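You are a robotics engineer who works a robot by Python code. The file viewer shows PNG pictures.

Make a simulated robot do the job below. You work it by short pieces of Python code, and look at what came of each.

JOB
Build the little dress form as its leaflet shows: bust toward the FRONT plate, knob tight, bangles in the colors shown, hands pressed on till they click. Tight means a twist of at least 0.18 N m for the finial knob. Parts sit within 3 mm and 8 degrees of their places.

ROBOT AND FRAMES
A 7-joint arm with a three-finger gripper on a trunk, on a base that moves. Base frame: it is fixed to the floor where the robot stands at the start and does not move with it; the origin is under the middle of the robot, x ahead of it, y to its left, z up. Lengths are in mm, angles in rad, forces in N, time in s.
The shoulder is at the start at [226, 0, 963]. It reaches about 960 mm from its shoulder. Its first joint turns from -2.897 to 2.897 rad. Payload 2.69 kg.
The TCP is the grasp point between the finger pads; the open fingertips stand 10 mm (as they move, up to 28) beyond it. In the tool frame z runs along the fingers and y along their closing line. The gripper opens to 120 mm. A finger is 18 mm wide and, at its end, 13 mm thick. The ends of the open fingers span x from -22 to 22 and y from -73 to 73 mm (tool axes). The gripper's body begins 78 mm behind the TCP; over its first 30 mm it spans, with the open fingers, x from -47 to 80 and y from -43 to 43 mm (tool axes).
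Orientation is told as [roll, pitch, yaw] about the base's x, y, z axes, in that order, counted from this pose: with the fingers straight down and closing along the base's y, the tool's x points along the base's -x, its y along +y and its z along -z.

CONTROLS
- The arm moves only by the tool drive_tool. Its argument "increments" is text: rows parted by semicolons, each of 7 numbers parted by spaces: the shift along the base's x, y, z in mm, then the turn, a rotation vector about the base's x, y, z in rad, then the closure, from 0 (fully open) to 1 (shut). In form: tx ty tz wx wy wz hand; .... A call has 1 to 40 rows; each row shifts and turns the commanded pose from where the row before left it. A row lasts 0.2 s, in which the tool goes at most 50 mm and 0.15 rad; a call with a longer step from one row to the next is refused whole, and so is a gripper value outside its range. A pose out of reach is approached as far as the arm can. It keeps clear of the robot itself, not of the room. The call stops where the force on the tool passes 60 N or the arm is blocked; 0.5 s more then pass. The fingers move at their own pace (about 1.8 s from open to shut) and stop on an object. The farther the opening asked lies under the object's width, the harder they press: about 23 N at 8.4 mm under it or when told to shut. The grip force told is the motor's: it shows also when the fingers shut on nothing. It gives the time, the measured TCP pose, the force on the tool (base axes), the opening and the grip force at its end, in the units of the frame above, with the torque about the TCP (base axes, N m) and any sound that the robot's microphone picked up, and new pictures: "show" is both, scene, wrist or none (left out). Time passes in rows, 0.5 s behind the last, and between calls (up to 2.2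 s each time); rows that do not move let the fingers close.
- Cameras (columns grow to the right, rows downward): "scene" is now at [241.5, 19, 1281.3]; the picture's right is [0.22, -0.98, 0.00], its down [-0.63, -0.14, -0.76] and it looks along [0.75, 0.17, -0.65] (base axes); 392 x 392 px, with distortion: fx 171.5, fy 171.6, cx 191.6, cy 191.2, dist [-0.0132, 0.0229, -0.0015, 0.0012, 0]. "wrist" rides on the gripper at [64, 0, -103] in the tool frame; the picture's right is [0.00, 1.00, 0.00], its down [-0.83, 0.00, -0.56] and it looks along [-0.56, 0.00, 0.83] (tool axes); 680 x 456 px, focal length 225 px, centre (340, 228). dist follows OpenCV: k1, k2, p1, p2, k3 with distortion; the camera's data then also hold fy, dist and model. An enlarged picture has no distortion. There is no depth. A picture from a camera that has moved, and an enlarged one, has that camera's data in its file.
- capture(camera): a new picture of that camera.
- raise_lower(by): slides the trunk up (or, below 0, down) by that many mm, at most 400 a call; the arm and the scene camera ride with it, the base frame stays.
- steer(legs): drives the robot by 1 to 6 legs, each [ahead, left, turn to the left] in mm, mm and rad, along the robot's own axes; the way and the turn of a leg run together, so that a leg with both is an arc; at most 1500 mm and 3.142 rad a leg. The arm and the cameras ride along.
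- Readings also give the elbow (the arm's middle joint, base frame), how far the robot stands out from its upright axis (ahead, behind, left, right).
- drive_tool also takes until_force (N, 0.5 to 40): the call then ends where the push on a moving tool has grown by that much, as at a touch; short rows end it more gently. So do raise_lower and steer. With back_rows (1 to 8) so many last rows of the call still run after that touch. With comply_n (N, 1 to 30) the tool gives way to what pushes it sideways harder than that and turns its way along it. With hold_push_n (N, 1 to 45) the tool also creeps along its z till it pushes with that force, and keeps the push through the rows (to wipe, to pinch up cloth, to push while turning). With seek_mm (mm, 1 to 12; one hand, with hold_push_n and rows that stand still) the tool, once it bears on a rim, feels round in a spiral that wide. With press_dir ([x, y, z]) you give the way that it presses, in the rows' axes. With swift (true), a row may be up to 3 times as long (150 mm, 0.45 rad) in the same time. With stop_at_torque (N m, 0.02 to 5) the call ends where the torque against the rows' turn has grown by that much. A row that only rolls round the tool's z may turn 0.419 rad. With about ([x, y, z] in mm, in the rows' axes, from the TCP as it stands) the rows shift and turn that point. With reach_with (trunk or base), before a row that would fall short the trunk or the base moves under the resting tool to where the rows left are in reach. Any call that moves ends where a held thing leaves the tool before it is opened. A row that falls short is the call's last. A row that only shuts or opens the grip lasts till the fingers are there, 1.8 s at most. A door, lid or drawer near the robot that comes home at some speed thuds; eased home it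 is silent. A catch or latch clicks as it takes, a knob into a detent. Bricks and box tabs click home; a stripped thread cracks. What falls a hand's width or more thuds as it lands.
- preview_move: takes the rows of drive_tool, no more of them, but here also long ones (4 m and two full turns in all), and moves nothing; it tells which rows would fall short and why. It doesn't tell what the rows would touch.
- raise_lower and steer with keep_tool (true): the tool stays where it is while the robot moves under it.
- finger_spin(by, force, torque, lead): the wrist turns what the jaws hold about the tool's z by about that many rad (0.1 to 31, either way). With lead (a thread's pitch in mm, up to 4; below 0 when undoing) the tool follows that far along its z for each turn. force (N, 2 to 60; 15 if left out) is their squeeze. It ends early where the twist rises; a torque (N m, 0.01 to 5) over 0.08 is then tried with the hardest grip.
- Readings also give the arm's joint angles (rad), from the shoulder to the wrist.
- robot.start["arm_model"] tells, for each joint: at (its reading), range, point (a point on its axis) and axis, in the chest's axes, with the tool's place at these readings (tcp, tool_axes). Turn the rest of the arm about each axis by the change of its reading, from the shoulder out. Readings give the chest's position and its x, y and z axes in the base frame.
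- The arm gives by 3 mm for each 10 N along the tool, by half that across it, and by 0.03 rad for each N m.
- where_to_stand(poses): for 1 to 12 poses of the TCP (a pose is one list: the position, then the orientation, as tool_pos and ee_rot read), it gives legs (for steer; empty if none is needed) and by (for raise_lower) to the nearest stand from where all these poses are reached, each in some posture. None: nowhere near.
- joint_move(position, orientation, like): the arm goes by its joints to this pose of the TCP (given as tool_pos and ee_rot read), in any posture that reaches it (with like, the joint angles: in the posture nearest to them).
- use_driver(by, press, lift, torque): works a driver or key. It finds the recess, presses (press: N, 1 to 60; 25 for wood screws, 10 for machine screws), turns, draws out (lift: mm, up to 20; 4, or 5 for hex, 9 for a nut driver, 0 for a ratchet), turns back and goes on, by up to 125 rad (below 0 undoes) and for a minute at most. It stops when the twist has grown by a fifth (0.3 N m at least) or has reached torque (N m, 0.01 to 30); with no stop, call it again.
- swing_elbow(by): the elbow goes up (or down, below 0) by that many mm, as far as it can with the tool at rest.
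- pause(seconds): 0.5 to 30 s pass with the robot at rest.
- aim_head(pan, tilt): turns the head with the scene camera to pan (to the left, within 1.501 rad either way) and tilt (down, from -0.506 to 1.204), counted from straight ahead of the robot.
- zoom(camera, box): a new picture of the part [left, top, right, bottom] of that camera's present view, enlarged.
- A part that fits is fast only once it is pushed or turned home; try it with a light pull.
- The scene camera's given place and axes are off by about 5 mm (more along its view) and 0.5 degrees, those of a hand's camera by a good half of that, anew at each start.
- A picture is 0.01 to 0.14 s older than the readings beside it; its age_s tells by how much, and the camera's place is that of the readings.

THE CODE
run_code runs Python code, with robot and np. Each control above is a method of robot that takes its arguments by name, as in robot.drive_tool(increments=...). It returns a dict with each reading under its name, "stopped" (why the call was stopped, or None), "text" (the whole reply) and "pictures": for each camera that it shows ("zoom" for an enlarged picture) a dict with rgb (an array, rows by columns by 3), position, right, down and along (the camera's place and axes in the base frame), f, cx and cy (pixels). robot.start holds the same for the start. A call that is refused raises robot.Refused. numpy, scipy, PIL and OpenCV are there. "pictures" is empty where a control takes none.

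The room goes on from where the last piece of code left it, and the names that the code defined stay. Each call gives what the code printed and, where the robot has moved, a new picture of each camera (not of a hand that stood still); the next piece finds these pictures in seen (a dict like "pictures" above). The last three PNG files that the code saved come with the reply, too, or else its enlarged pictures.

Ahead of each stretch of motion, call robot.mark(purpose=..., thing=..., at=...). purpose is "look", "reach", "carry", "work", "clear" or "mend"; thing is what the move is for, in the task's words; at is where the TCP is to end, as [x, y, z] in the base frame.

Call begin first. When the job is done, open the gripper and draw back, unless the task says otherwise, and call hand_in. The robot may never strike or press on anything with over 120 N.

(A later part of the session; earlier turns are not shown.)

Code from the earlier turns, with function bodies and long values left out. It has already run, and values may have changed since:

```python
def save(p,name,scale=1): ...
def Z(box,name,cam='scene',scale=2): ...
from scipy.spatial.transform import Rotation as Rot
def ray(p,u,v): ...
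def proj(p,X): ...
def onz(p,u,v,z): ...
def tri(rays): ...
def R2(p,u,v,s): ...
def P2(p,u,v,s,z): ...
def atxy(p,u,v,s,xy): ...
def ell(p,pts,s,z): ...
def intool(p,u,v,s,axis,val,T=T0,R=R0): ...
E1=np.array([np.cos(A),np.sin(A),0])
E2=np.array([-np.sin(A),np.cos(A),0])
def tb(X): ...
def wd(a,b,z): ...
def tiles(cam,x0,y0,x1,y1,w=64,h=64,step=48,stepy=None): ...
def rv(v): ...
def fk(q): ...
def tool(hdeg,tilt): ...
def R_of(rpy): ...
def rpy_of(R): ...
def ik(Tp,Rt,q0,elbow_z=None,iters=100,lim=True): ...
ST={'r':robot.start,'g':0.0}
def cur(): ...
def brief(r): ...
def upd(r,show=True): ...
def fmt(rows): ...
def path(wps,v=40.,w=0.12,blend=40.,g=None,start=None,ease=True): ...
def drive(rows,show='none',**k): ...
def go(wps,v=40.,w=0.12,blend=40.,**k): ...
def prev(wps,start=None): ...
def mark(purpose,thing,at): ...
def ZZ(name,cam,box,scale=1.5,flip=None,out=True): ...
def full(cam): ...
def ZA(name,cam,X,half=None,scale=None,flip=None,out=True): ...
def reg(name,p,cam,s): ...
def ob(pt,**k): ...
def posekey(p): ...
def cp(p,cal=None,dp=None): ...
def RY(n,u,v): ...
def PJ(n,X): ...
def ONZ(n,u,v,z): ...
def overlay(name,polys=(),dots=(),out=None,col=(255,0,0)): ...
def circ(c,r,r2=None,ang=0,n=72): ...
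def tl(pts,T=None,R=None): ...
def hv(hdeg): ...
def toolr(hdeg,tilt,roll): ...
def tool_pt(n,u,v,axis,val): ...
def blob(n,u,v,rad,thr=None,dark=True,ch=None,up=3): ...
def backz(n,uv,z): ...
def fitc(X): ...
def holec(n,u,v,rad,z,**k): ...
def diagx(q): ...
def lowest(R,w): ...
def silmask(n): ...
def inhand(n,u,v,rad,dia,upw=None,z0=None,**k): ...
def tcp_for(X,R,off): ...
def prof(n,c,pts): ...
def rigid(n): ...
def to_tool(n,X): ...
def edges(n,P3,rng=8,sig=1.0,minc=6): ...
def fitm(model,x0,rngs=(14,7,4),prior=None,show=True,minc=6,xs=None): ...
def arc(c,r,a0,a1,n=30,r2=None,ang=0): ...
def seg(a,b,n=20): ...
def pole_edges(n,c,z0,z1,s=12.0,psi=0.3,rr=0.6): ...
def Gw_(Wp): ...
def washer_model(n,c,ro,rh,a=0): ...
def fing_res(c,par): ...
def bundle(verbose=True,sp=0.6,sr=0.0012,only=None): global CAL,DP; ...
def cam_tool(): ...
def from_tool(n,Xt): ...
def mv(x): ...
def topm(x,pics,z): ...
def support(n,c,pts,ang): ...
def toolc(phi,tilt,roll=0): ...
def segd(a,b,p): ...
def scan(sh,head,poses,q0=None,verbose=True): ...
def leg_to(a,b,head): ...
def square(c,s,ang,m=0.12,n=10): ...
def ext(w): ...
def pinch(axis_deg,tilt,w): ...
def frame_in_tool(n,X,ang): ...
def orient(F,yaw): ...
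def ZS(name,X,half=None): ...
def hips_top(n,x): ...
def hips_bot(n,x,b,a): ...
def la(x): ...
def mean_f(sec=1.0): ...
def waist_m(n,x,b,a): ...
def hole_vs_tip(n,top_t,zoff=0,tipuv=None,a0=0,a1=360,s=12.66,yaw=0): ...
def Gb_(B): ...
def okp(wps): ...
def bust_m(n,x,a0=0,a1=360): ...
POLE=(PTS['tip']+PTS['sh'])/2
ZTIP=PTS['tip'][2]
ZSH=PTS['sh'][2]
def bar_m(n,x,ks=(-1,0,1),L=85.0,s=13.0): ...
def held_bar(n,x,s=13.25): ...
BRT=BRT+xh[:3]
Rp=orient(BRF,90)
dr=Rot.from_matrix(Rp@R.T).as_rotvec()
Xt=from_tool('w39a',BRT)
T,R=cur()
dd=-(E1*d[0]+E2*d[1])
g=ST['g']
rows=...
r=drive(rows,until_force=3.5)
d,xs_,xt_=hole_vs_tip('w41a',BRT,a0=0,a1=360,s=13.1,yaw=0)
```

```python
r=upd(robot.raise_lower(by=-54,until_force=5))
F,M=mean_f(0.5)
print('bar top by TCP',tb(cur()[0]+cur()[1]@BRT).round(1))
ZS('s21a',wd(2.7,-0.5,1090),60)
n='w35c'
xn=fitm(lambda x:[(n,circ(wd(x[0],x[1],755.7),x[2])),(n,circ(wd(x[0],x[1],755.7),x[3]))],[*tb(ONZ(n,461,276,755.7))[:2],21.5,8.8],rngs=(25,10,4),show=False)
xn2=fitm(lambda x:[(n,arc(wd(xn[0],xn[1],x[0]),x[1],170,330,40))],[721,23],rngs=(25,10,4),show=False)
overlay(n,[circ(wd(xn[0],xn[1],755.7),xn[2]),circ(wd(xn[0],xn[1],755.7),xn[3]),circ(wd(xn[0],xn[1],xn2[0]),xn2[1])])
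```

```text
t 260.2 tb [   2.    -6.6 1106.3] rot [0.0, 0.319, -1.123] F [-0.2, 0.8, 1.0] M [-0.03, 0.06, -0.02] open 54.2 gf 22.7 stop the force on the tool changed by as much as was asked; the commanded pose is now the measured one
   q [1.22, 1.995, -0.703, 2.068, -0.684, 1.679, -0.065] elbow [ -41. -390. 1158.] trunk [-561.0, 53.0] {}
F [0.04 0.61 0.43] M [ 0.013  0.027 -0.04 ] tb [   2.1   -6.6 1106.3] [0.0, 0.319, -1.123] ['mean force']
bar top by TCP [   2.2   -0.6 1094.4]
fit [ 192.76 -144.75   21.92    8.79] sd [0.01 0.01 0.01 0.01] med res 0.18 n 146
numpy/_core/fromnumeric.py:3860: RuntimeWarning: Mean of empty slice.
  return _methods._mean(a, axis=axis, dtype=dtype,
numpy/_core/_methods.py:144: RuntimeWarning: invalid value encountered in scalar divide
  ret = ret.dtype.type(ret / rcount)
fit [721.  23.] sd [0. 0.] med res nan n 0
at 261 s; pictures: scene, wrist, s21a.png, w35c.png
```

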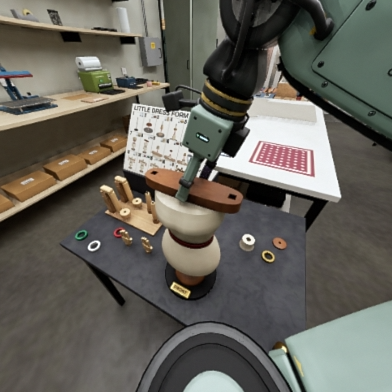

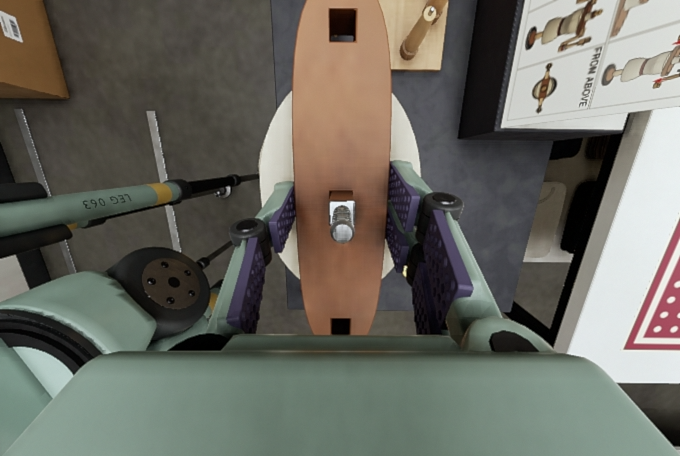

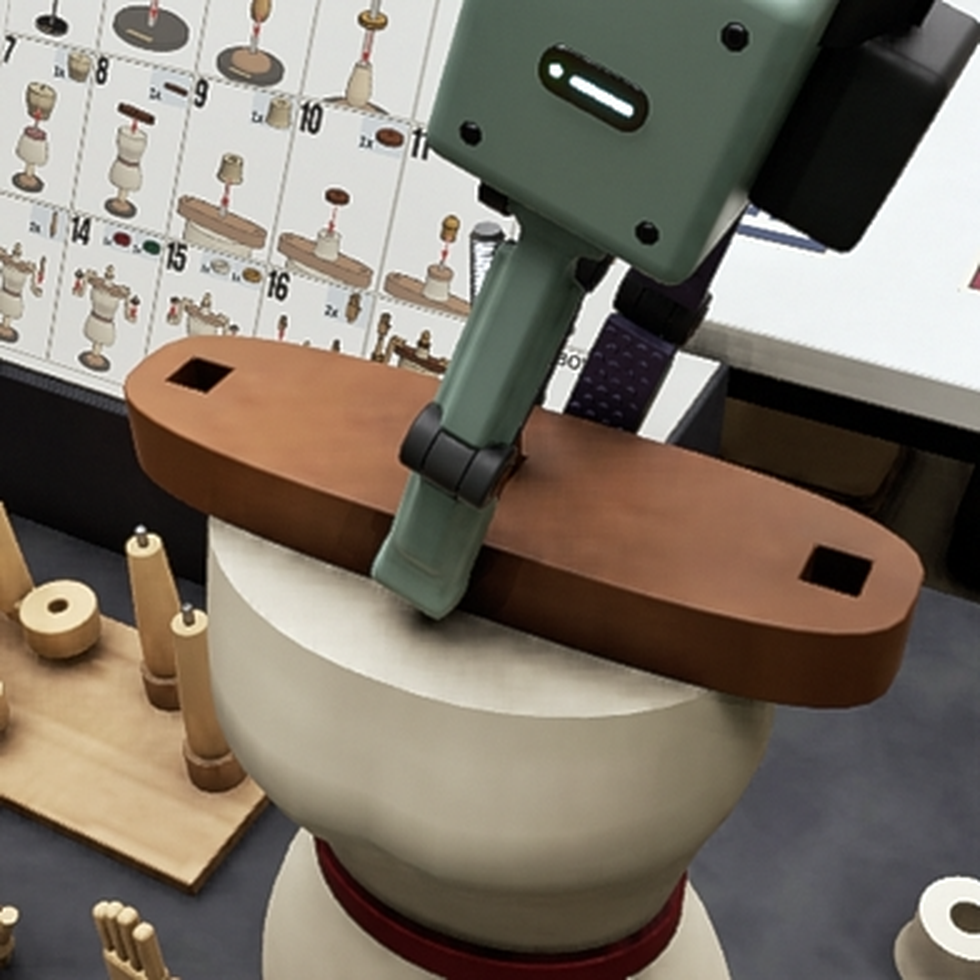

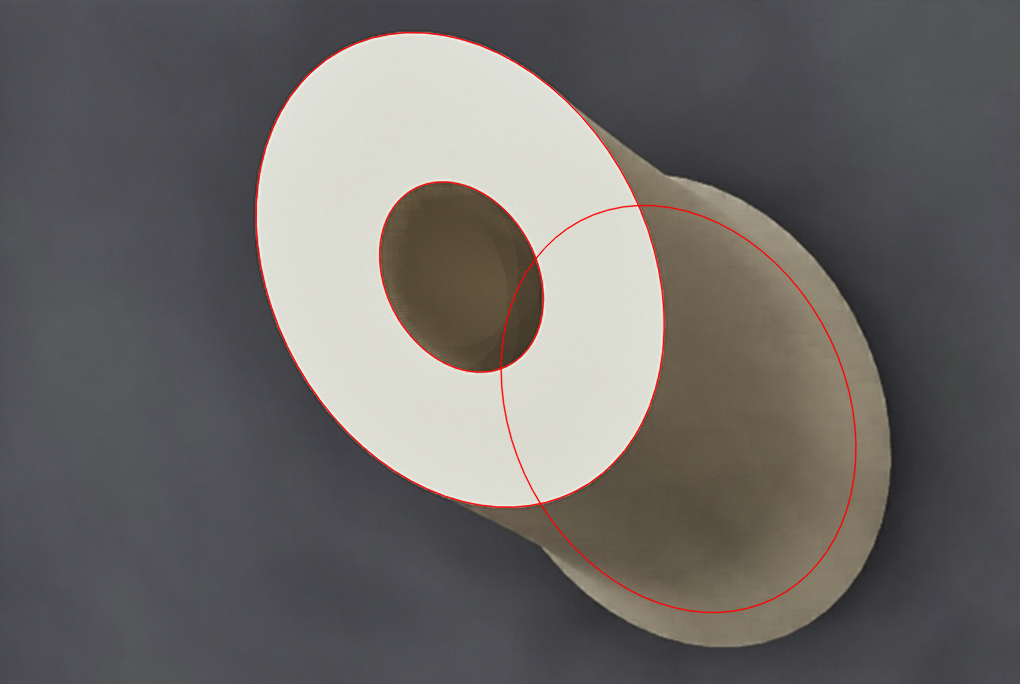

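```python
nk=wd(193.6,-143.6,755.7)
ZS('s21b',wd(220,-190,735),30)
q=np.array(ST['r']['joint angles'])
for phi in (20,45,70,90):
  for til in (18,):
    print(phi,til)
    Rg=toolc(phi,til); Tg=nk-hv(phi)*5+[0,0,0]
    scan((-240,-149),15,[('pre',Tg+[0,0,80],Rg,985),('grip',Tg,Rg,985),('hover',wd(2.7,-0.5,1200)-hv(phi)*5,Rg,1033),('hover985',wd(2.7,-0.5,1200)-hv(phi)*5,Rg,985),('seat',wd(2.7,-0.5,1130)-hv(phi)*5,Rg,985)],q0=q)
```

```text
20 18
  pre err 0.0 margin 0.30 j4 [ 1.46  1.65 -1.38  2.27 -1.6   1.43  0.74] elbow [ -77. -470. 1018.] pole dist 207
  grip err 0.0 margin 0.27 j4 [ 1.47  1.5  -1.55  2.29 -1.83  1.4   0.75] elbow [ -78. -472.  959.] pole dist 207
  hover err 0.0 margin 0.00 j2 [ 1.1   2.16 -0.59  2.02 -0.85  1.89  1.27] elbow [ -37. -347. 1258.] pole dist 78
  hover985 err 3.4 margin 0.00 j2 [ 1.01  2.16 -0.54  1.88 -0.87  2.01  1.28] elbow [ -20. -326. 1211.] pole dist 80
  seat err 0.0 margin 0.04 j2 [ 1.1   2.12 -0.6   2.08 -0.87  1.86  1.3 ] elbow [ -30. -351. 1199.] pole dist 78
45 18
  pre err 0.0 margin 0.36 j4 [ 1.49  1.62 -1.38  2.2  -1.48  1.39  0.2 ] elbow [ -88. -476. 1009.] pole dist 240
  grip err 0.0 margin 0.34 j4 [ 1.5   1.47 -1.54  2.22 -1.69  1.35  0.2 ] elbow [ -91. -477.  951.] pole dist 240
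  hover err 0.0 margin 0.08 j2 [ 1.12  2.08 -0.57  2.02 -0.81  1.83  0.82] elbow [ -31. -364. 1235.] pole dist 78
  hover985 err 0.0 margin 0.00 j2 [ 1.11  2.16 -0.55  1.86 -0.78  1.9   0.78] elbow [ -40. -348. 1211.] pole dist 78
  seat err 0.0 margin 0.12 j2 [ 1.12  2.05 -0.59  2.08 -0.83  1.81  0.85] elbow [ -25. -369. 1176.] pole dist 78
70 18
  pre err 0.0 margin 0.46 j4 [ 1.46  1.54 -1.34  2.1  -1.39  1.48 -0.31] elbow [ -77. -472.  980.] pole dist 271
  grip err 0.0 margin 0.44 j4 [ 1.48  1.41 -1.49  2.12 -1.57  1.42 -0.33] elbow [ -85. -471.  929.] pole dist 271
  hover err 0.0 margin 0.14 j2 [ 1.12  2.02 -0.6   1.98 -0.76  1.81  0.38] elbow [ -21. -370. 1217.] pole dist 78
  hover985 err 0.0 margin 0.05 j2 [ 1.1   2.11 -0.57  1.83 -0.72  1.88  0.34] elbow [ -29. -354. 1196.] pole dist 78
  seat err 0.0 margin 0.18 j2 [ 1.12  1.99 -0.61  2.05 -0.78  1.78  0.39] elbow [ -18. -377. 1157.] pole dist 78
90 18
  pre err 0.0 margin 0.49 j6 [ 1.42  1.57 -1.37  2.01 -1.28  1.51 -0.7 ] elbow [ -65. -465.  992.] pole dist 285
  grip err 0.0 margin 0.53 j4 [ 1.44  1.45 -1.51  2.03 -1.44  1.44 -0.73] elbow [ -71. -466.  944.] pole dist 285
  hover err 0.0 margin 0.16 j2 [ 1.1   2.   -0.63  1.94 -0.7   1.82  0.02] elbow [ -12. -369. 1209.] pole dist 78
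  hover985 err 0.0 margin 0.08 j2 [ 1.07  2.08 -0.6   1.79 -0.67  1.9   0.  ] elbow [ -18. -351. 1187.] pole dist 78
  seat err 0.0 margin 0.20 j2 [ 1.11  1.96 -0.65  2.   -0.72  1.79  0.03] elbow [ -11. -376. 1149.] pole dist 78
at 261 s; pictures: s21b.png
```

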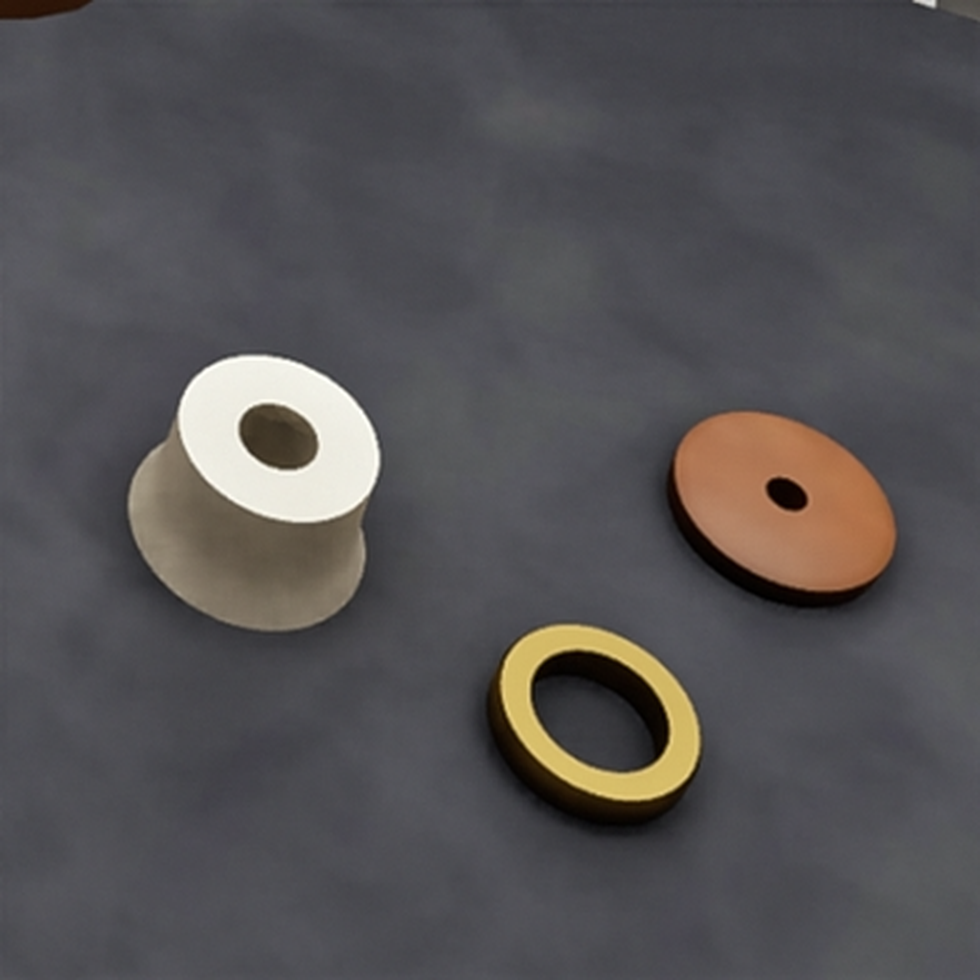

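```python
T,R=cur(); til=18; Rg=toolc(90,til); Tg=nk-E2*5.3+[0,0,7]
wps=[(wd(2,-42,1155),None,0.42),(wd(140,-150,1120),Rg),(Tg+[0,0,70],Rg,0.42)]
okp(wps+[(Tg,Rg)])
mark('clear','shoulder bar (step 8)',wps[0][0])
r=drive([[0,0,0,0,0,0,0.42]]); assert r['opening']>66
mark('reach','neck (step 9)',Tg+[0,0,70])
r=go(wps,v=44,blend=50)
ZA('w42a','wrist',nk,70,flip=False); n='w42a'
xn=fitm(lambda x:[(n,circ(wd(x[0],x[1],x[2]),21.92)),(n,circ(wd(x[0],x[1],x[2]),8.8))],[*tb(nk)],rngs=(25,10,4))
ZA('w42b','wrist',wd(253.3,-252.3,729),57,flip=False)
ZS('s22a',wd(2.7,-0.5,1090),60)
```

```text
every row is in reach
t 261.5 tb [   2.1   -6.6 1106.3] rot [0.0, 0.319, -1.123] F [-0.3, 0.5, 0.5] M [-0.01, -0.01, -0.01] open 69.6 gf 0.1 stop None
   q [1.22, 1.995, -0.702, 2.066, -0.682, 1.681, -0.065] elbow [ -41. -390. 1158.] trunk [-561.0, 53.0] {'mean force': [-0.21, 0.19, -0.1], "joints allow a turn about the tool's z of": [0.175, -3.142]}
t 264.9 tb [ 193.1 -148.6  833.3] rot [-0.002, 0.315, -1.139] F [-0.7, 0.6, 0.3] M [0.02, -0.04, 0.01] open 69.6 gf 0.1 stop None
   q [1.422, 1.564, -1.375, 2.007, -1.288, 1.513, -0.702] elbow [ -67. -463.  988.] trunk [-561.0, 53.0] {"joints allow a turn about the tool's z of": [2.967, -2.269]}
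fit [ 193.09 -142.92  756.42] sd [0.01 0.02 0.12] med res 0.19 n 146
at 265 s; pictures: scene, wrist, w42a.png, w42b.png, s22a.png
```

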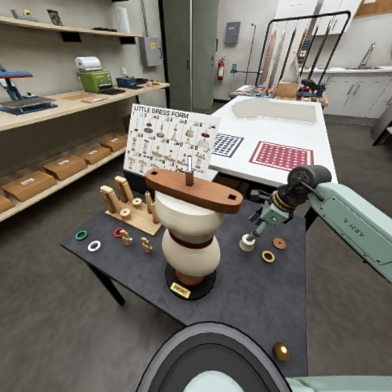

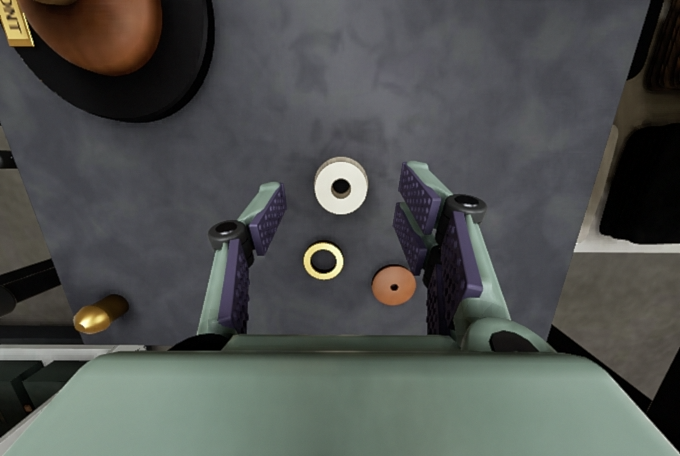

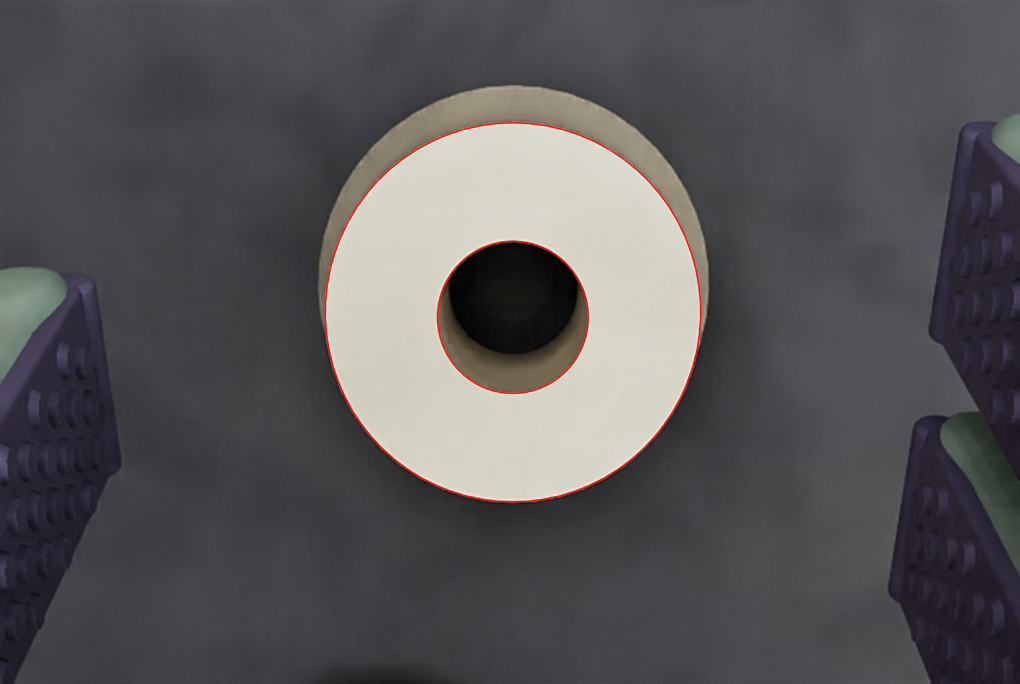

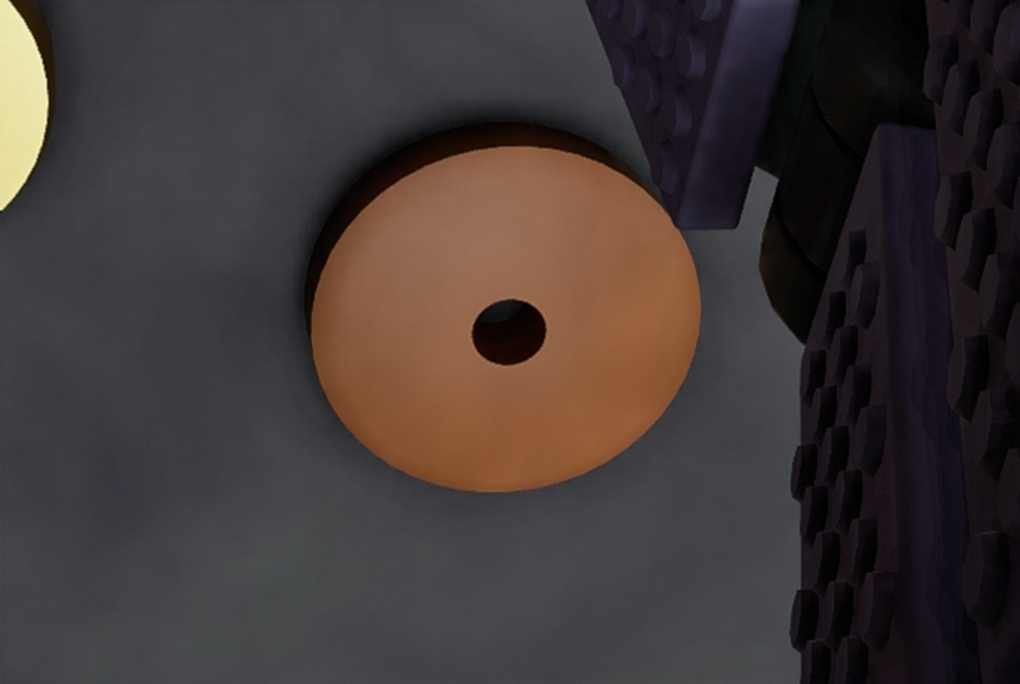

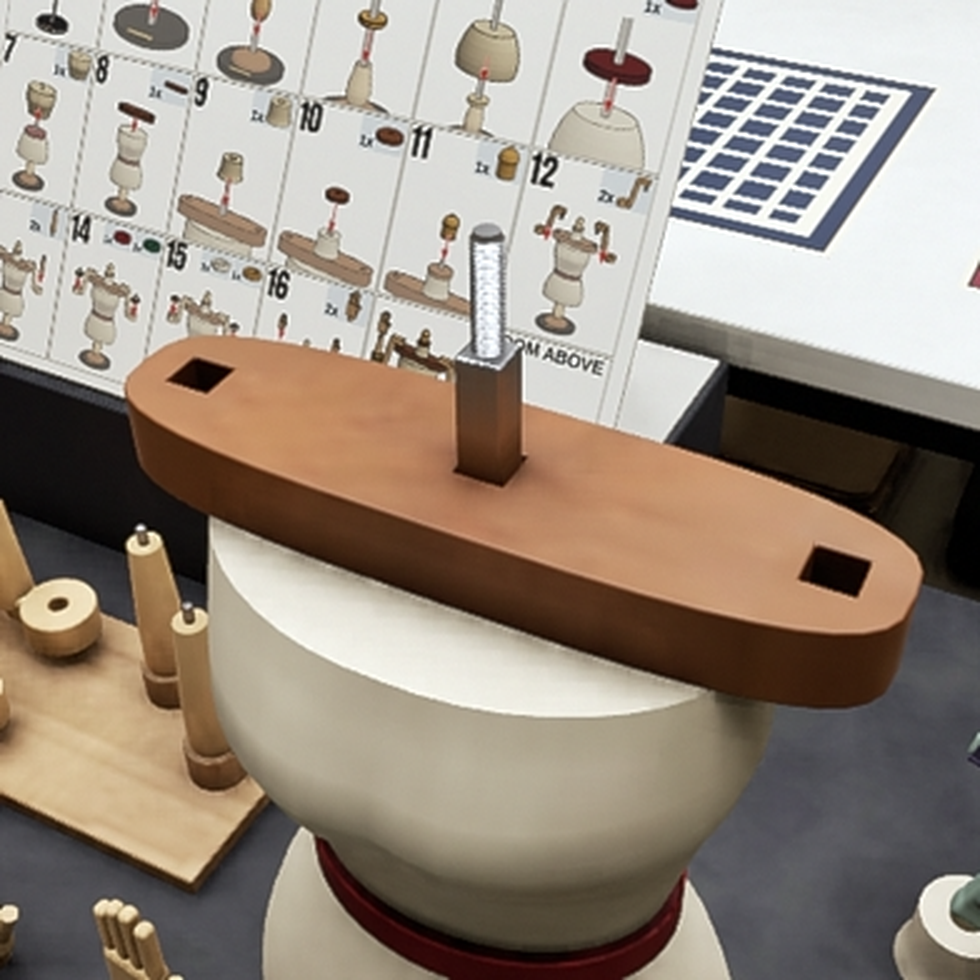

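```python
Tg=wd(193.1,-143.0,756)-E2*5.0+[0,0,7]
mark('reach','neck (step 9)',Tg)
r=go([(Tg,Rg,0.5)],v=28)
r=drive([[0,0,0,0,0,0,0.76]])
ZA('w43a','wrist',nk,80,flip=False,out=False); n='w43a'
xn=fitm(lambda x:[(n,circ(wd(x[0],x[1],x[2]),21.92)),(n,circ(wd(x[0],x[1],x[2]),8.8))],list(xn),rngs=(25,10,4))
NT,NF=frame_in_tool(n,wd(*xn),90); print(NT)
assert r['gripper_force']>18
mark('carry','neck (step 9)',wd(2.7,-5.5,1137))
r=upd(robot.raise_lower(by=50))
ZA('w43b','wrist',cur()[0]+cur()[1]@NT,80,flip=False,out=False)
def circ_t(n,c,F,r,a0=0,a1=360,k=60):
    t=np.radians(np.linspace(a0,a1,k)); return np.array([from_tool(n,c+F[:,0]*r*np.cos(a)+F[:,1]*r*np.sin(a)) for a in t])
def neck_h(n,x):
    F=rv([x[3],x[4],0])@NF; c=NT+x[:3]
    return [(n,circ_t(n,c,F,21.92)),(n,circ_t(n,c,F,8.8)),(n,circ_t(n,c-F[:,2]*35.3,F,x[5],-60,60,30))]
xa=fitm(lambda x:neck_h('w43a',x),[0,0,0,0,0,27],rngs=(25,10,4),xs=[1,1,1,.02,.02,1],prior=lambda x:x[3:5]/0.002)
xb_=fitm(lambda x:neck_h('w43b',x),xa,rngs=(15,8,4),xs=[1,1,1,.02,.02,1],prior=lambda x:[(x[5]-xa[5])/0.02])
print(xa.round(3),xb_.round(3))
```

```text
t 266.4 tb [ 193.5 -147.6  764.3] rot [-0.001, 0.314, -1.13] F [-0.4, -0.9, -0.1] M [0.0, -0.03, -0.01] open 60.5 gf 0.0 stop None
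   q [1.435, 1.48, -1.506, 2.023, -1.414, 1.435, -0.735] elbow [ -70. -466.  956.] trunk [-561.0, 53.0] {"joints allow a turn about the tool's z of": [3.84, -2.269]}
t 267.1 tb [ 193.4 -147.5  764.3] rot [-0.001, 0.314, -1.13] F [0.9, 0.1, 0.2] M [-0.01, 0.0, -0.01] open 48.3 gf 23.2 stop None
   q [1.435, 1.48, -1.506, 2.023, -1.414, 1.435, -0.735] elbow [ -70. -466.  956.] trunk [-561.0, 53.0] {'mean force': [0.17, 0.11, -0.26], "joints allow a turn about the tool's z of": [3.84, -2.269]}
fit [ 194.84 -143.58  756.32] sd [0.01 0.01 0.06] med res 0.19 n 146
[3.728 0.342 9.221]
t 268.3 tb [ 193.1 -148.8  812.9] rot [-0.001, 0.314, -1.13] F [0.3, 0.2, -0.5] M [0.0, -0.02, -0.02] open 48.3 gf 22.9 stop None
   q [1.438, 1.484, -1.511, 2.025, -1.412, 1.429, -0.737] elbow [ -68. -464. 1007.] trunk [-611.0, 3.0] {}
fit [-0.    0.    0.   -0.    0.   26.84] sd [0.03 0.01 0.06 0.   0.   0.09] med res 0.17 n 152
fit [-0.02 -0.01  0.03 -0.    0.   26.84] sd [0.03 0.01 0.06 0.   0.   0.02] med res 0.11 n 151
[-0.003  0.001  0.001 -0.001  0.002 26.838] [-0.016 -0.006  0.027 -0.002  0.002 26.838]
at 268 s; pictures: scene, wrist, w43a.png, w43b.png
```

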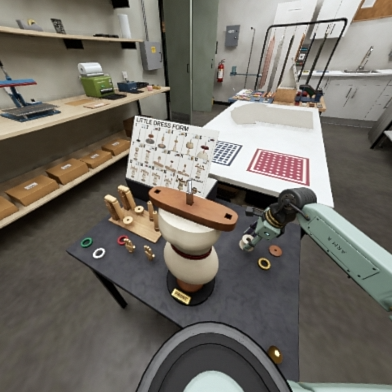

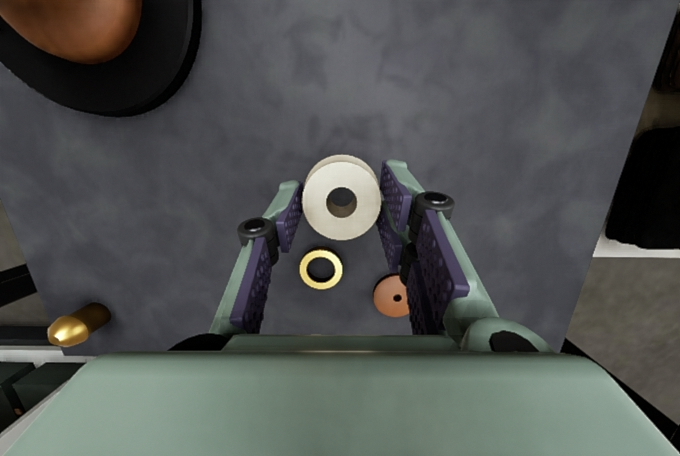

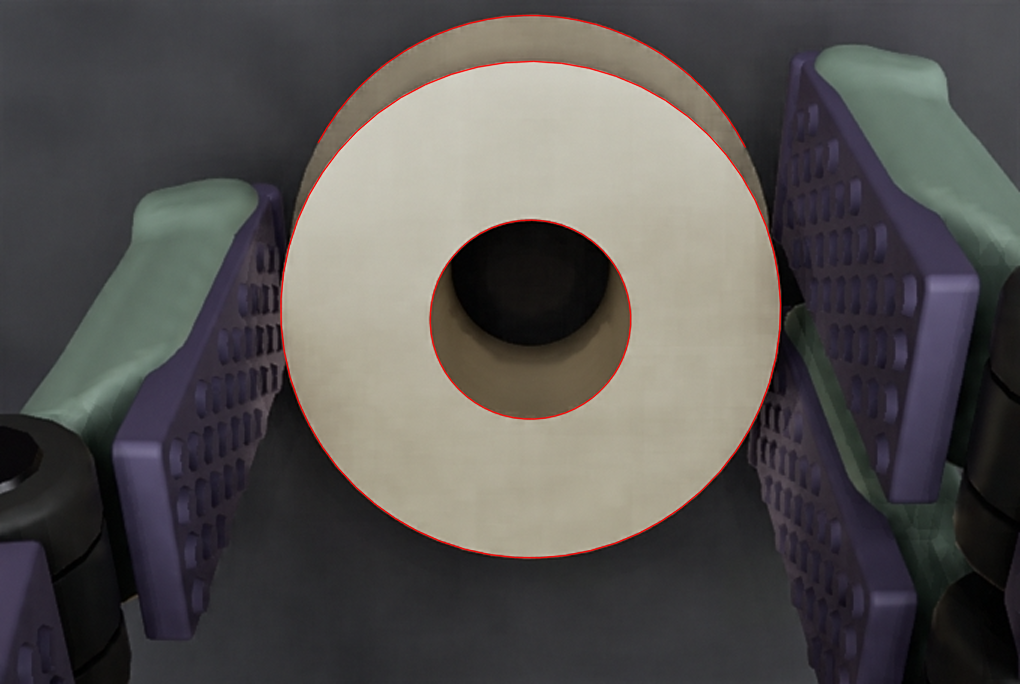

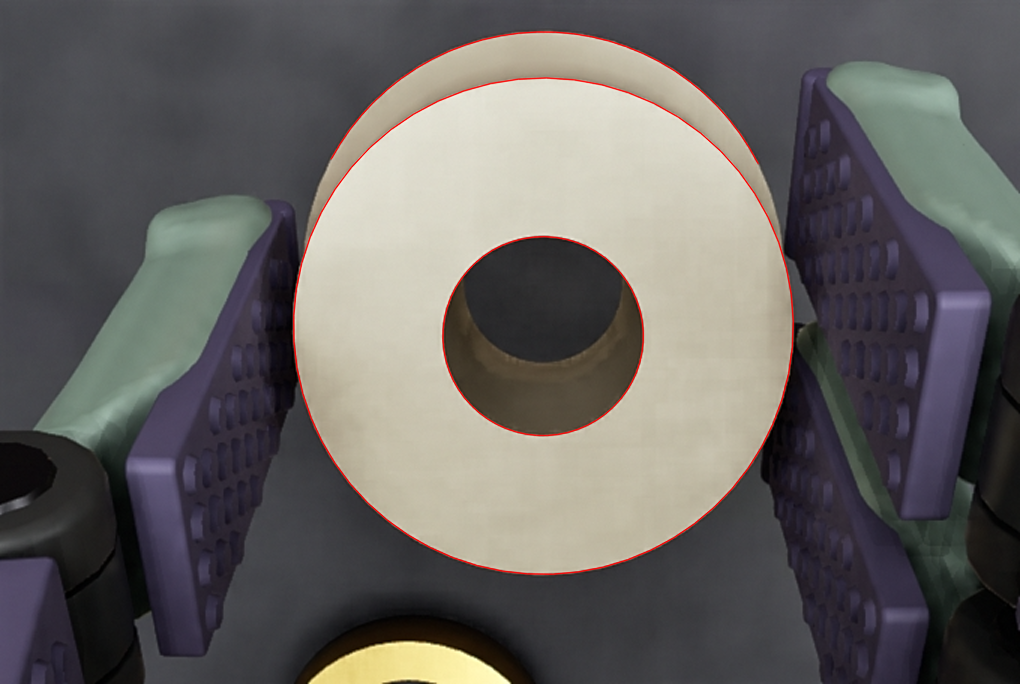

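```python
Rp=orient(NF,90); Th=tcp_for(wd(2.7,-0.55,ZTIP+35.3+5),Rp,NT); print(tb(Th))
wps=[(wd(130,-110,Th[2]+5),Rp),(Th+[0,0,6]+E1*20-E2*17,Rp),(Th,Rp)]
okp(wps+[(Th-[0,0,70],Rp)])
r=go(wps,v=40,blend=70)
ZA('w44a','wrist',cur()[0]+cur()[1]@NT,70,flip=False,out=False)
xb_=fitm(lambda x:neck_h('w44a',x),xa,rngs=(15,8,4),xs=[1,1,1,.02,.02,1],prior=lambda x:[(x[5]-xa[5])/0.02]); print(xb_.round(3))
print('by TCP',tb(cur()[0]+cur()[1]@NT).round(1),'cam',tb(from_tool('w44a',NT)).round(1))
overlay('w44a',[circ(wd(2.7,-0.55,ZTIP),3)]+[P for _,P in neck_h('w44a',xb_)])
```

```text
[   2.432   -6.956 1205.775]
every row is in reach
t 272.1 tb [   2.4   -6.9 1206.3] rot [0.002, 0.316, -1.121] F [1.5, -0.6, -0.4] M [-0.01, -0.03, -0.01] open 48.3 gf 22.8 stop None
   q [1.211, 2.084, -0.67, 1.922, -0.628, 1.749, -0.099] elbow [ -48. -381. 1234.] trunk [-611.0, 3.0] {"joints allow a turn about the tool's z of": [0.0, -3.142]}
fit [-0.03 -0.    0.11 -0.    0.   26.84] sd [0.03 0.01 0.05 0.   0.   0.02] med res 0.16 n 133
[-0.029 -0.005  0.11  -0.001  0.001 26.837]
by TCP [   2.7   -0.5 1198.7] cam [   3.9   -0.5 1198.4]
at 272 s; pictures: scene, wrist, w44a.png
```

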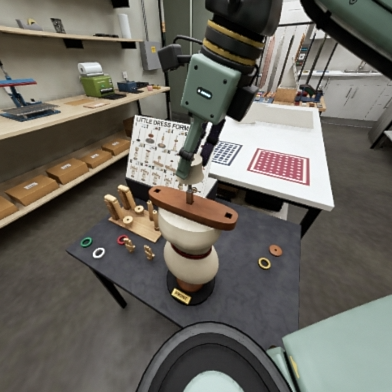

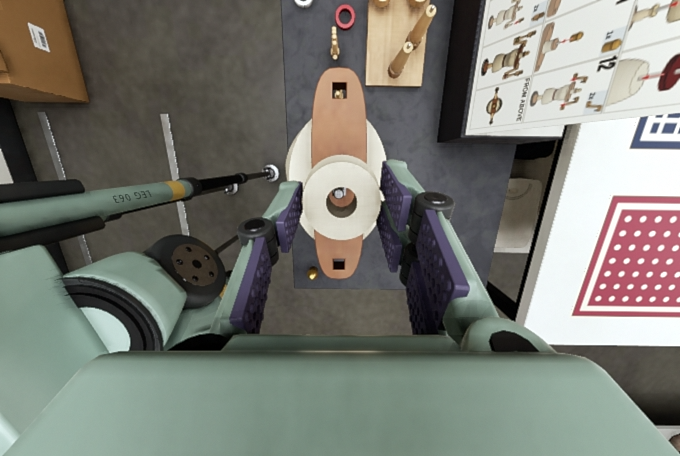

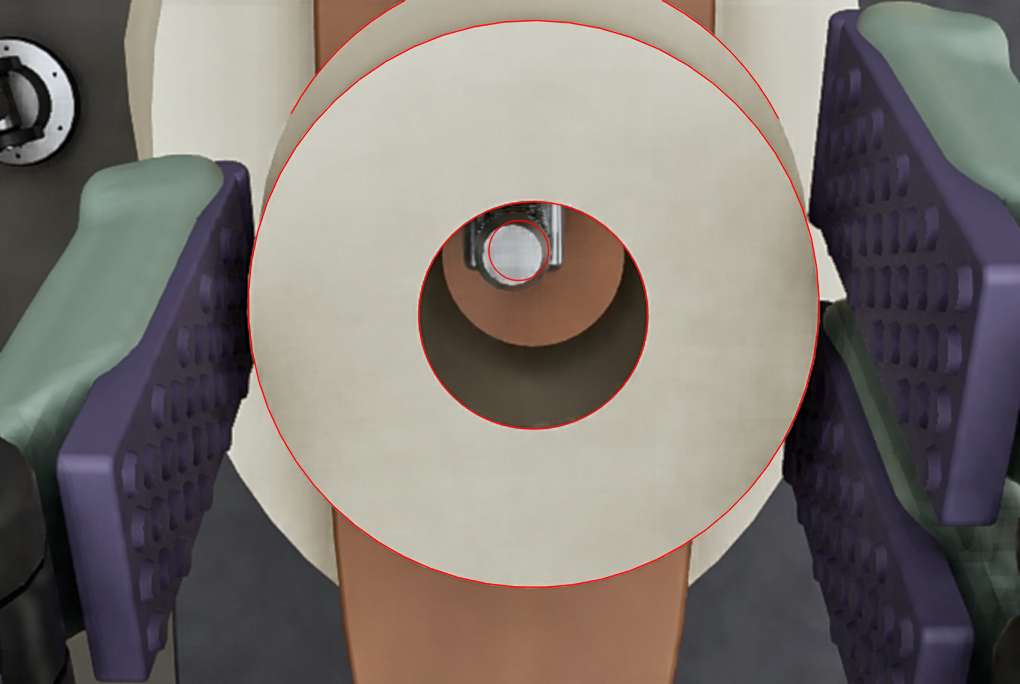

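```python
def tip_fit(n,uv=None,a0=0,a1=360,rngs=(10,5,3)):
    t0=tb(ONZ(n,*uv,ZTIP)) if uv else tb(POLE)
    return fitm(lambda x:[(n,arc(wd(x[0],x[1],ZTIP),3.0,a0,a1,40))],[t0[0],t0[1]],rngs=rngs,show=False)
xt_=tip_fit('w44a',(514,254),rngs=(5,3)); d=tb(from_tool('w44a',NT))[:2]-xt_; print(d)
T,R=cur(); g=ST['g']; dd=-(E1*d[0]+E2*d[1]); dr=Rot.from_matrix(Rp@R.T).as_rotvec()
rows=[list(dd*0.5+[0,0,-3])+list(dr*0.5)+[g],list(dd*0.5+[0,0,-5])+list(dr*0.5)+[g]]+[[0,0,-z,0,0,0,g] for z in (5,5,5,5,3,2)]
r=drive(rows,until_force=3)
ZA('w45a','wrist',cur()[0]+cur()[1]@NT,57,flip=False,out=False)
xt_=tip_fit('w45a',rngs=(16,8,4)); d=tb(from_tool('w45a',NT))[:2]-xt_; print(d,tb(from_tool('w45a',NT)))
overlay('w45a',[circ(wd(*xt_,ZTIP),3)]+[P for _,P in neck_h('w45a',xb_)])
```

```text
fit [ 2.05 -1.  ] sd [0.02 0.02] med res 0.03 n 40
[1.871 0.46 ]
t 274.2 tb [   0.8   -7.9 1173.7] rot [0.002, 0.316, -1.121] F [-0.9, -0.9, -0.4] M [0.03, 0.01, -0.03] open 48.3 gf 23.4 stop None
   q [1.23, 2.032, -0.688, 2.023, -0.654, 1.698, -0.084] elbow [ -47. -393. 1218.] trunk [-611.0, 3.0] {"joints allow a turn about the tool's z of": [0.0, -3.142]}
fit [ 2.59 -0.42] sd [0.02 0.02] med res 0.47 n 40
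[-1.051 -1.292] [   1.539   -1.71  1165.113]
at 274 s; pictures: scene, wrist, w45a.png
```

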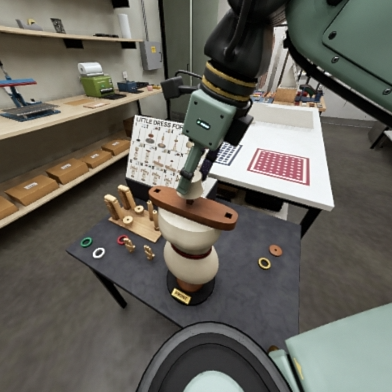

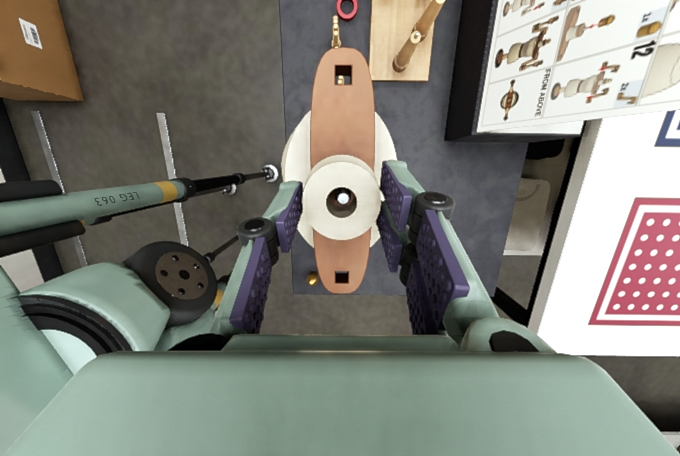

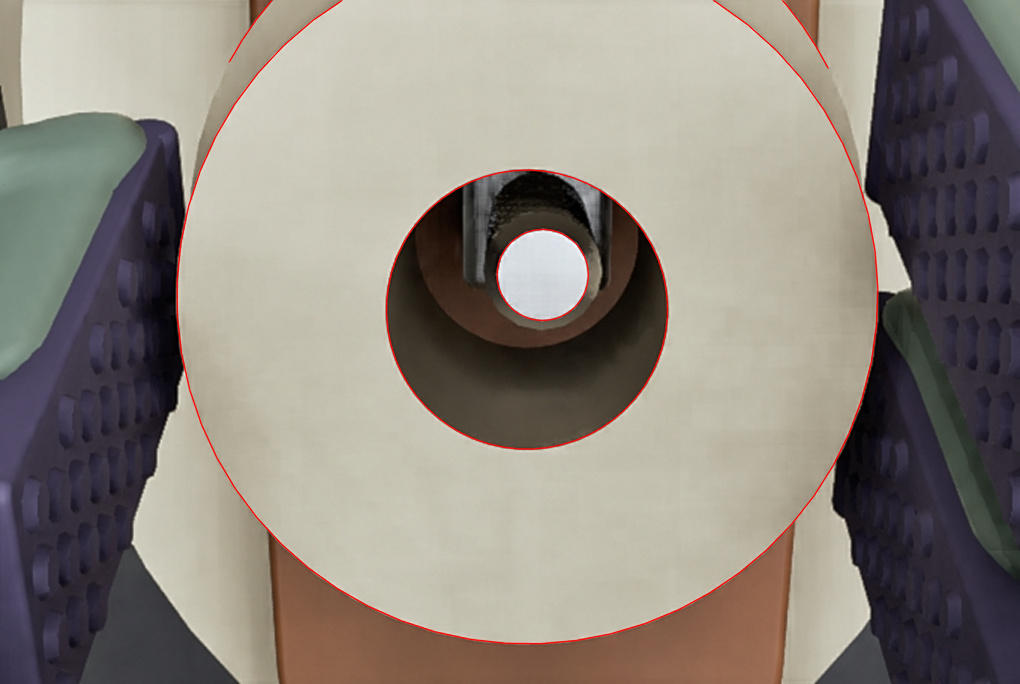

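```python
g=ST['g']; dd=-(E1*d[0]*0.6+E2*d[1]*0.55)
rows=[list(dd+[0,0,-0.8])+[0,0,0,g]]+[[0,0,-z,0,0,0,g] for z in (1.2,1.5,1.5,1.5,2,2.5)]
r=drive(rows,until_force=2.5)
if r['stopped'] is None:
    z=(cur()[0]+cur()[1]@NT)[2]
    r=upd(robot.raise_lower(by=float(1127.5-z),until_force=4))
F,M=mean_f(0.5)
ZA('w46a','wrist',cur()[0]+cur()[1]@NT,70,flip=False,out=False)
xb_=fitm(lambda x:neck_h('w46a',x),xa,rngs=(15,8,4),xs=[1,1,1,.02,.02,1],prior=lambda x:[(x[5]-xa[5])/0.02]); print(xb_.round(3))
print(tb(from_tool('w46a',NT)),tb(cur()[0]+cur()[1]@NT))
ZS('s23a',wd(2.7,-0.5,1115),35)
```

```text
t 275.9 tb [   2.2   -5.7 1162.4] rot [0.0, 0.314, -1.121] F [-0.2, -2.2, 1.9] M [-0.07, 0.03, 0.0] open 48.3 gf 23.0 stop None
   q [1.229, 2.019, -0.705, 2.047, -0.667, 1.681, -0.082] elbow [ -45. -392. 1218.] trunk [-611.0, 3.0] {"joints allow a turn about the tool's z of": [0.0, -3.142]}
t 278.1 tb [   2.2   -5.8 1140.2] rot [0.002, 0.318, -1.122] F [-0.5, 0.6, 0.3] M [0.01, -0.03, -0.04] open 48.3 gf 23.2 stop the force on the tool changed by as much as was asked; the commanded pose is now the measured one
   q [1.234, 2.023, -0.703, 2.047, -0.665, 1.677, -0.086] elbow [ -47. -394. 1191.] trunk [-589.0, 24.0] {}
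F [-0.3   0.06 -0.13] M [ 0.022  0.001 -0.02 ] tb [   2.2   -5.8 1140.2] [0.002, 0.318, -1.122] ['mean force']
fit [-0.02 -0.01  0.09 -0.    0.   26.84] sd [0.03 0.01 0.05 0.   0.   0.02] med res 0.14 n 137
[-0.016 -0.008  0.089 -0.002  0.    26.838]
[   2.175   -0.903 1131.916] [   2.451    0.671 1132.608]
at 279 s; pictures: scene, wrist, w46a.png, s23a.png
```

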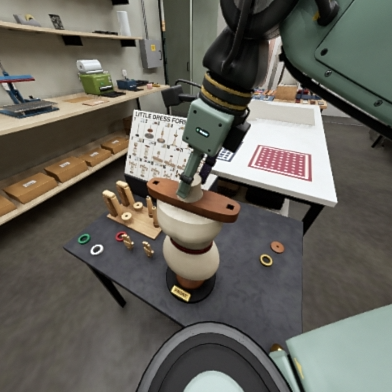

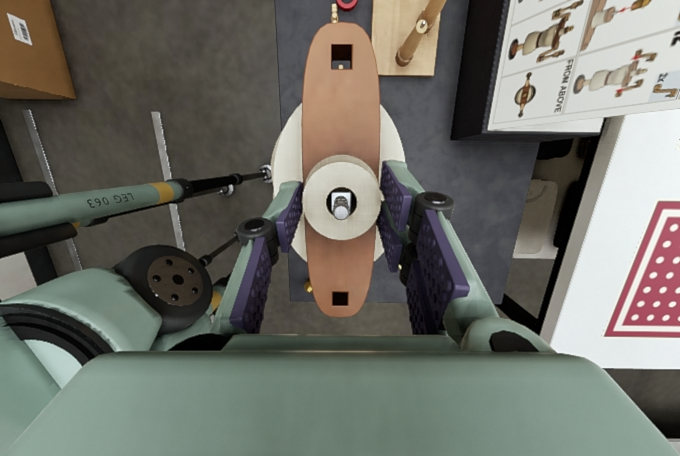

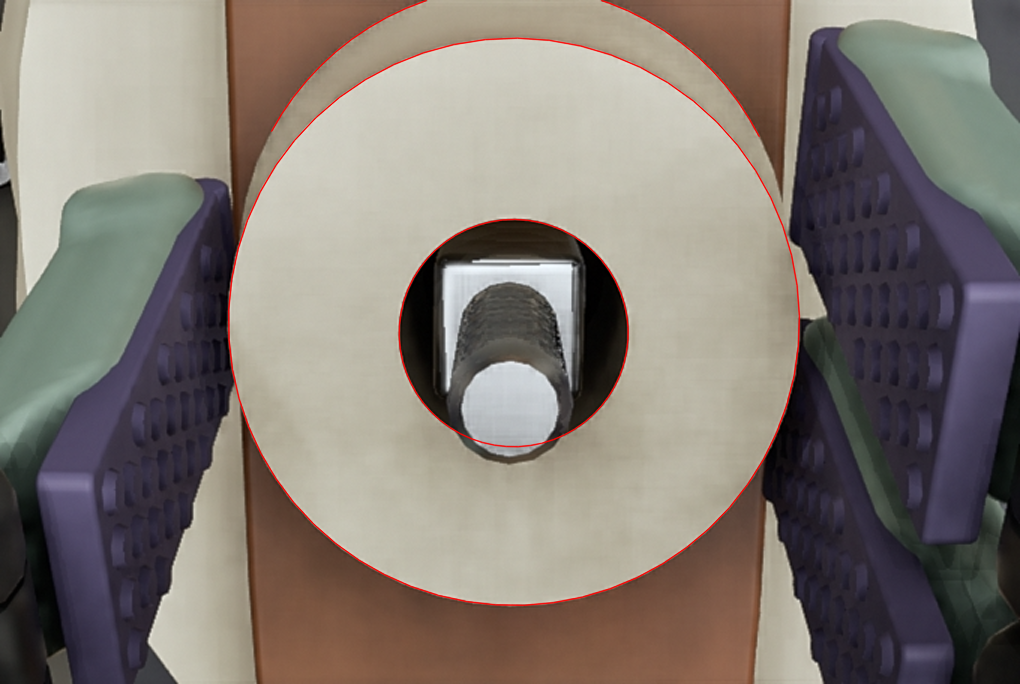

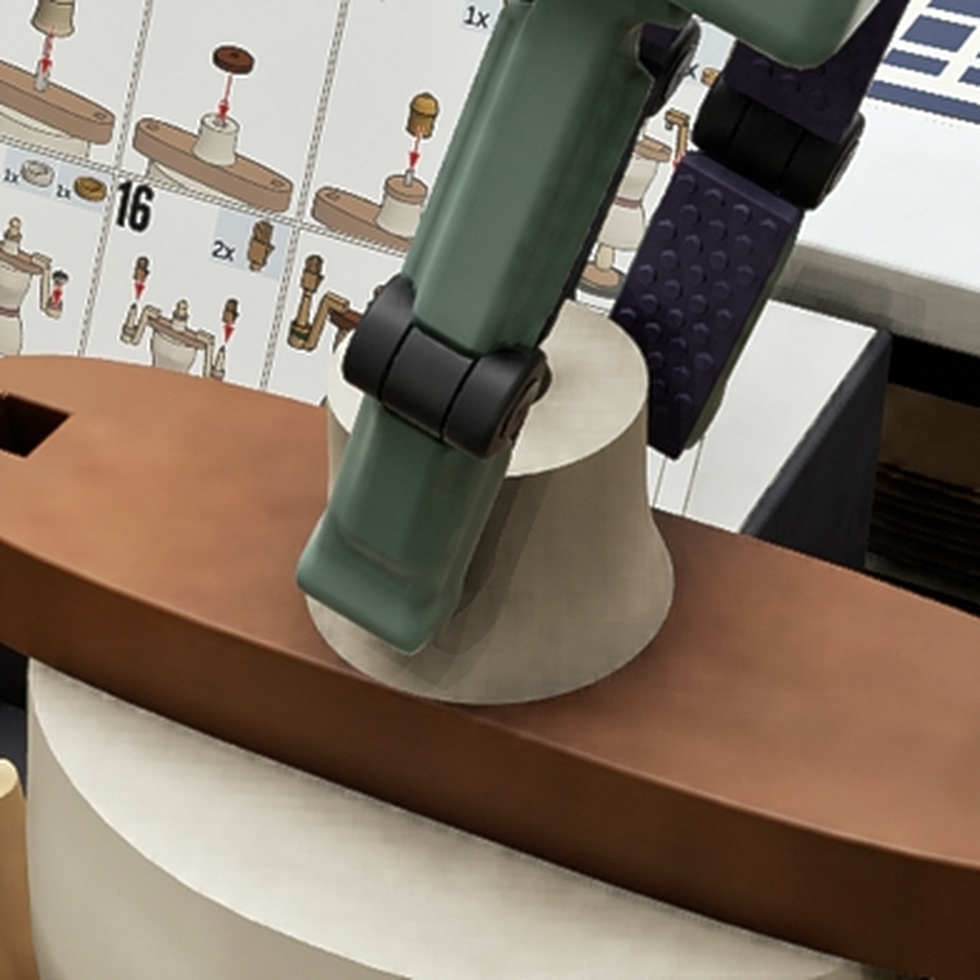

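```python
def cap_m(x,names=('w42b',)):
    out=[]
    for n in names:
        out+=[(n,circ(wd(x[0],x[1],x[2]),x[3])),(n,circ(wd(x[0],x[1],x[4]),x[5]))]
    return out
n='w42b'; c0=tb(ONZ(n,509,331,729.8)); print(c0)
xc=fitm(lambda x:cap_m([x[0],x[1],729.8,x[2],x[3],x[4]]),[c0[0],c0[1],4.4,727,23],rngs=(25,10,4),show=False)
xcb=fitm(lambda x:[(n,arc(wd(xc[0],xc[1],x[0]),xc[4],70,170,30))],[721],rngs=(14,8,4),show=False,minc=2)
overlay(n,[P for _,P in cap_m([xc[0],xc[1],729.8,xc[2],xc[3],xc[4]])]+[circ(wd(xc[0],xc[1],xcb[0]),xc[4])])
n='s21b'; c0=tb(ONZ(n,787,493,729.8)); print(c0)
xc2=fitm(lambda x:cap_m([x[0],x[1],729.8,x[2],x[3],x[4]],(n,)),[c0[0],c0[1],4.4,xc[3],xc[4]],rngs=(15,10,4),show=False)
overlay(n,[P for _,P in cap_m([xc2[0],xc2[1],729.8,xc2[2],xc2[3],xc2[4]],(n,))]+[circ(wd(xc2[0],xc2[1],720.4),xc2[4])])
```

```text
[ 251.735 -252.604  729.8  ]
fit [ 251.77 -252.81    4.51  727.77   23.97] sd [0.02 0.02 0.02 0.05 0.02] med res 0.12 n 146
fit [720.81] sd [0.06] med res 0.15 n 28
[ 253.731 -252.523  729.8  ]
fit [ 253.37 -252.52    4.41  727.69   24.01] sd [0.05 0.03 0.03 0.08 0.03] med res 0.02 n 146
at 279 s; pictures: w42b.png, s21b.png
```

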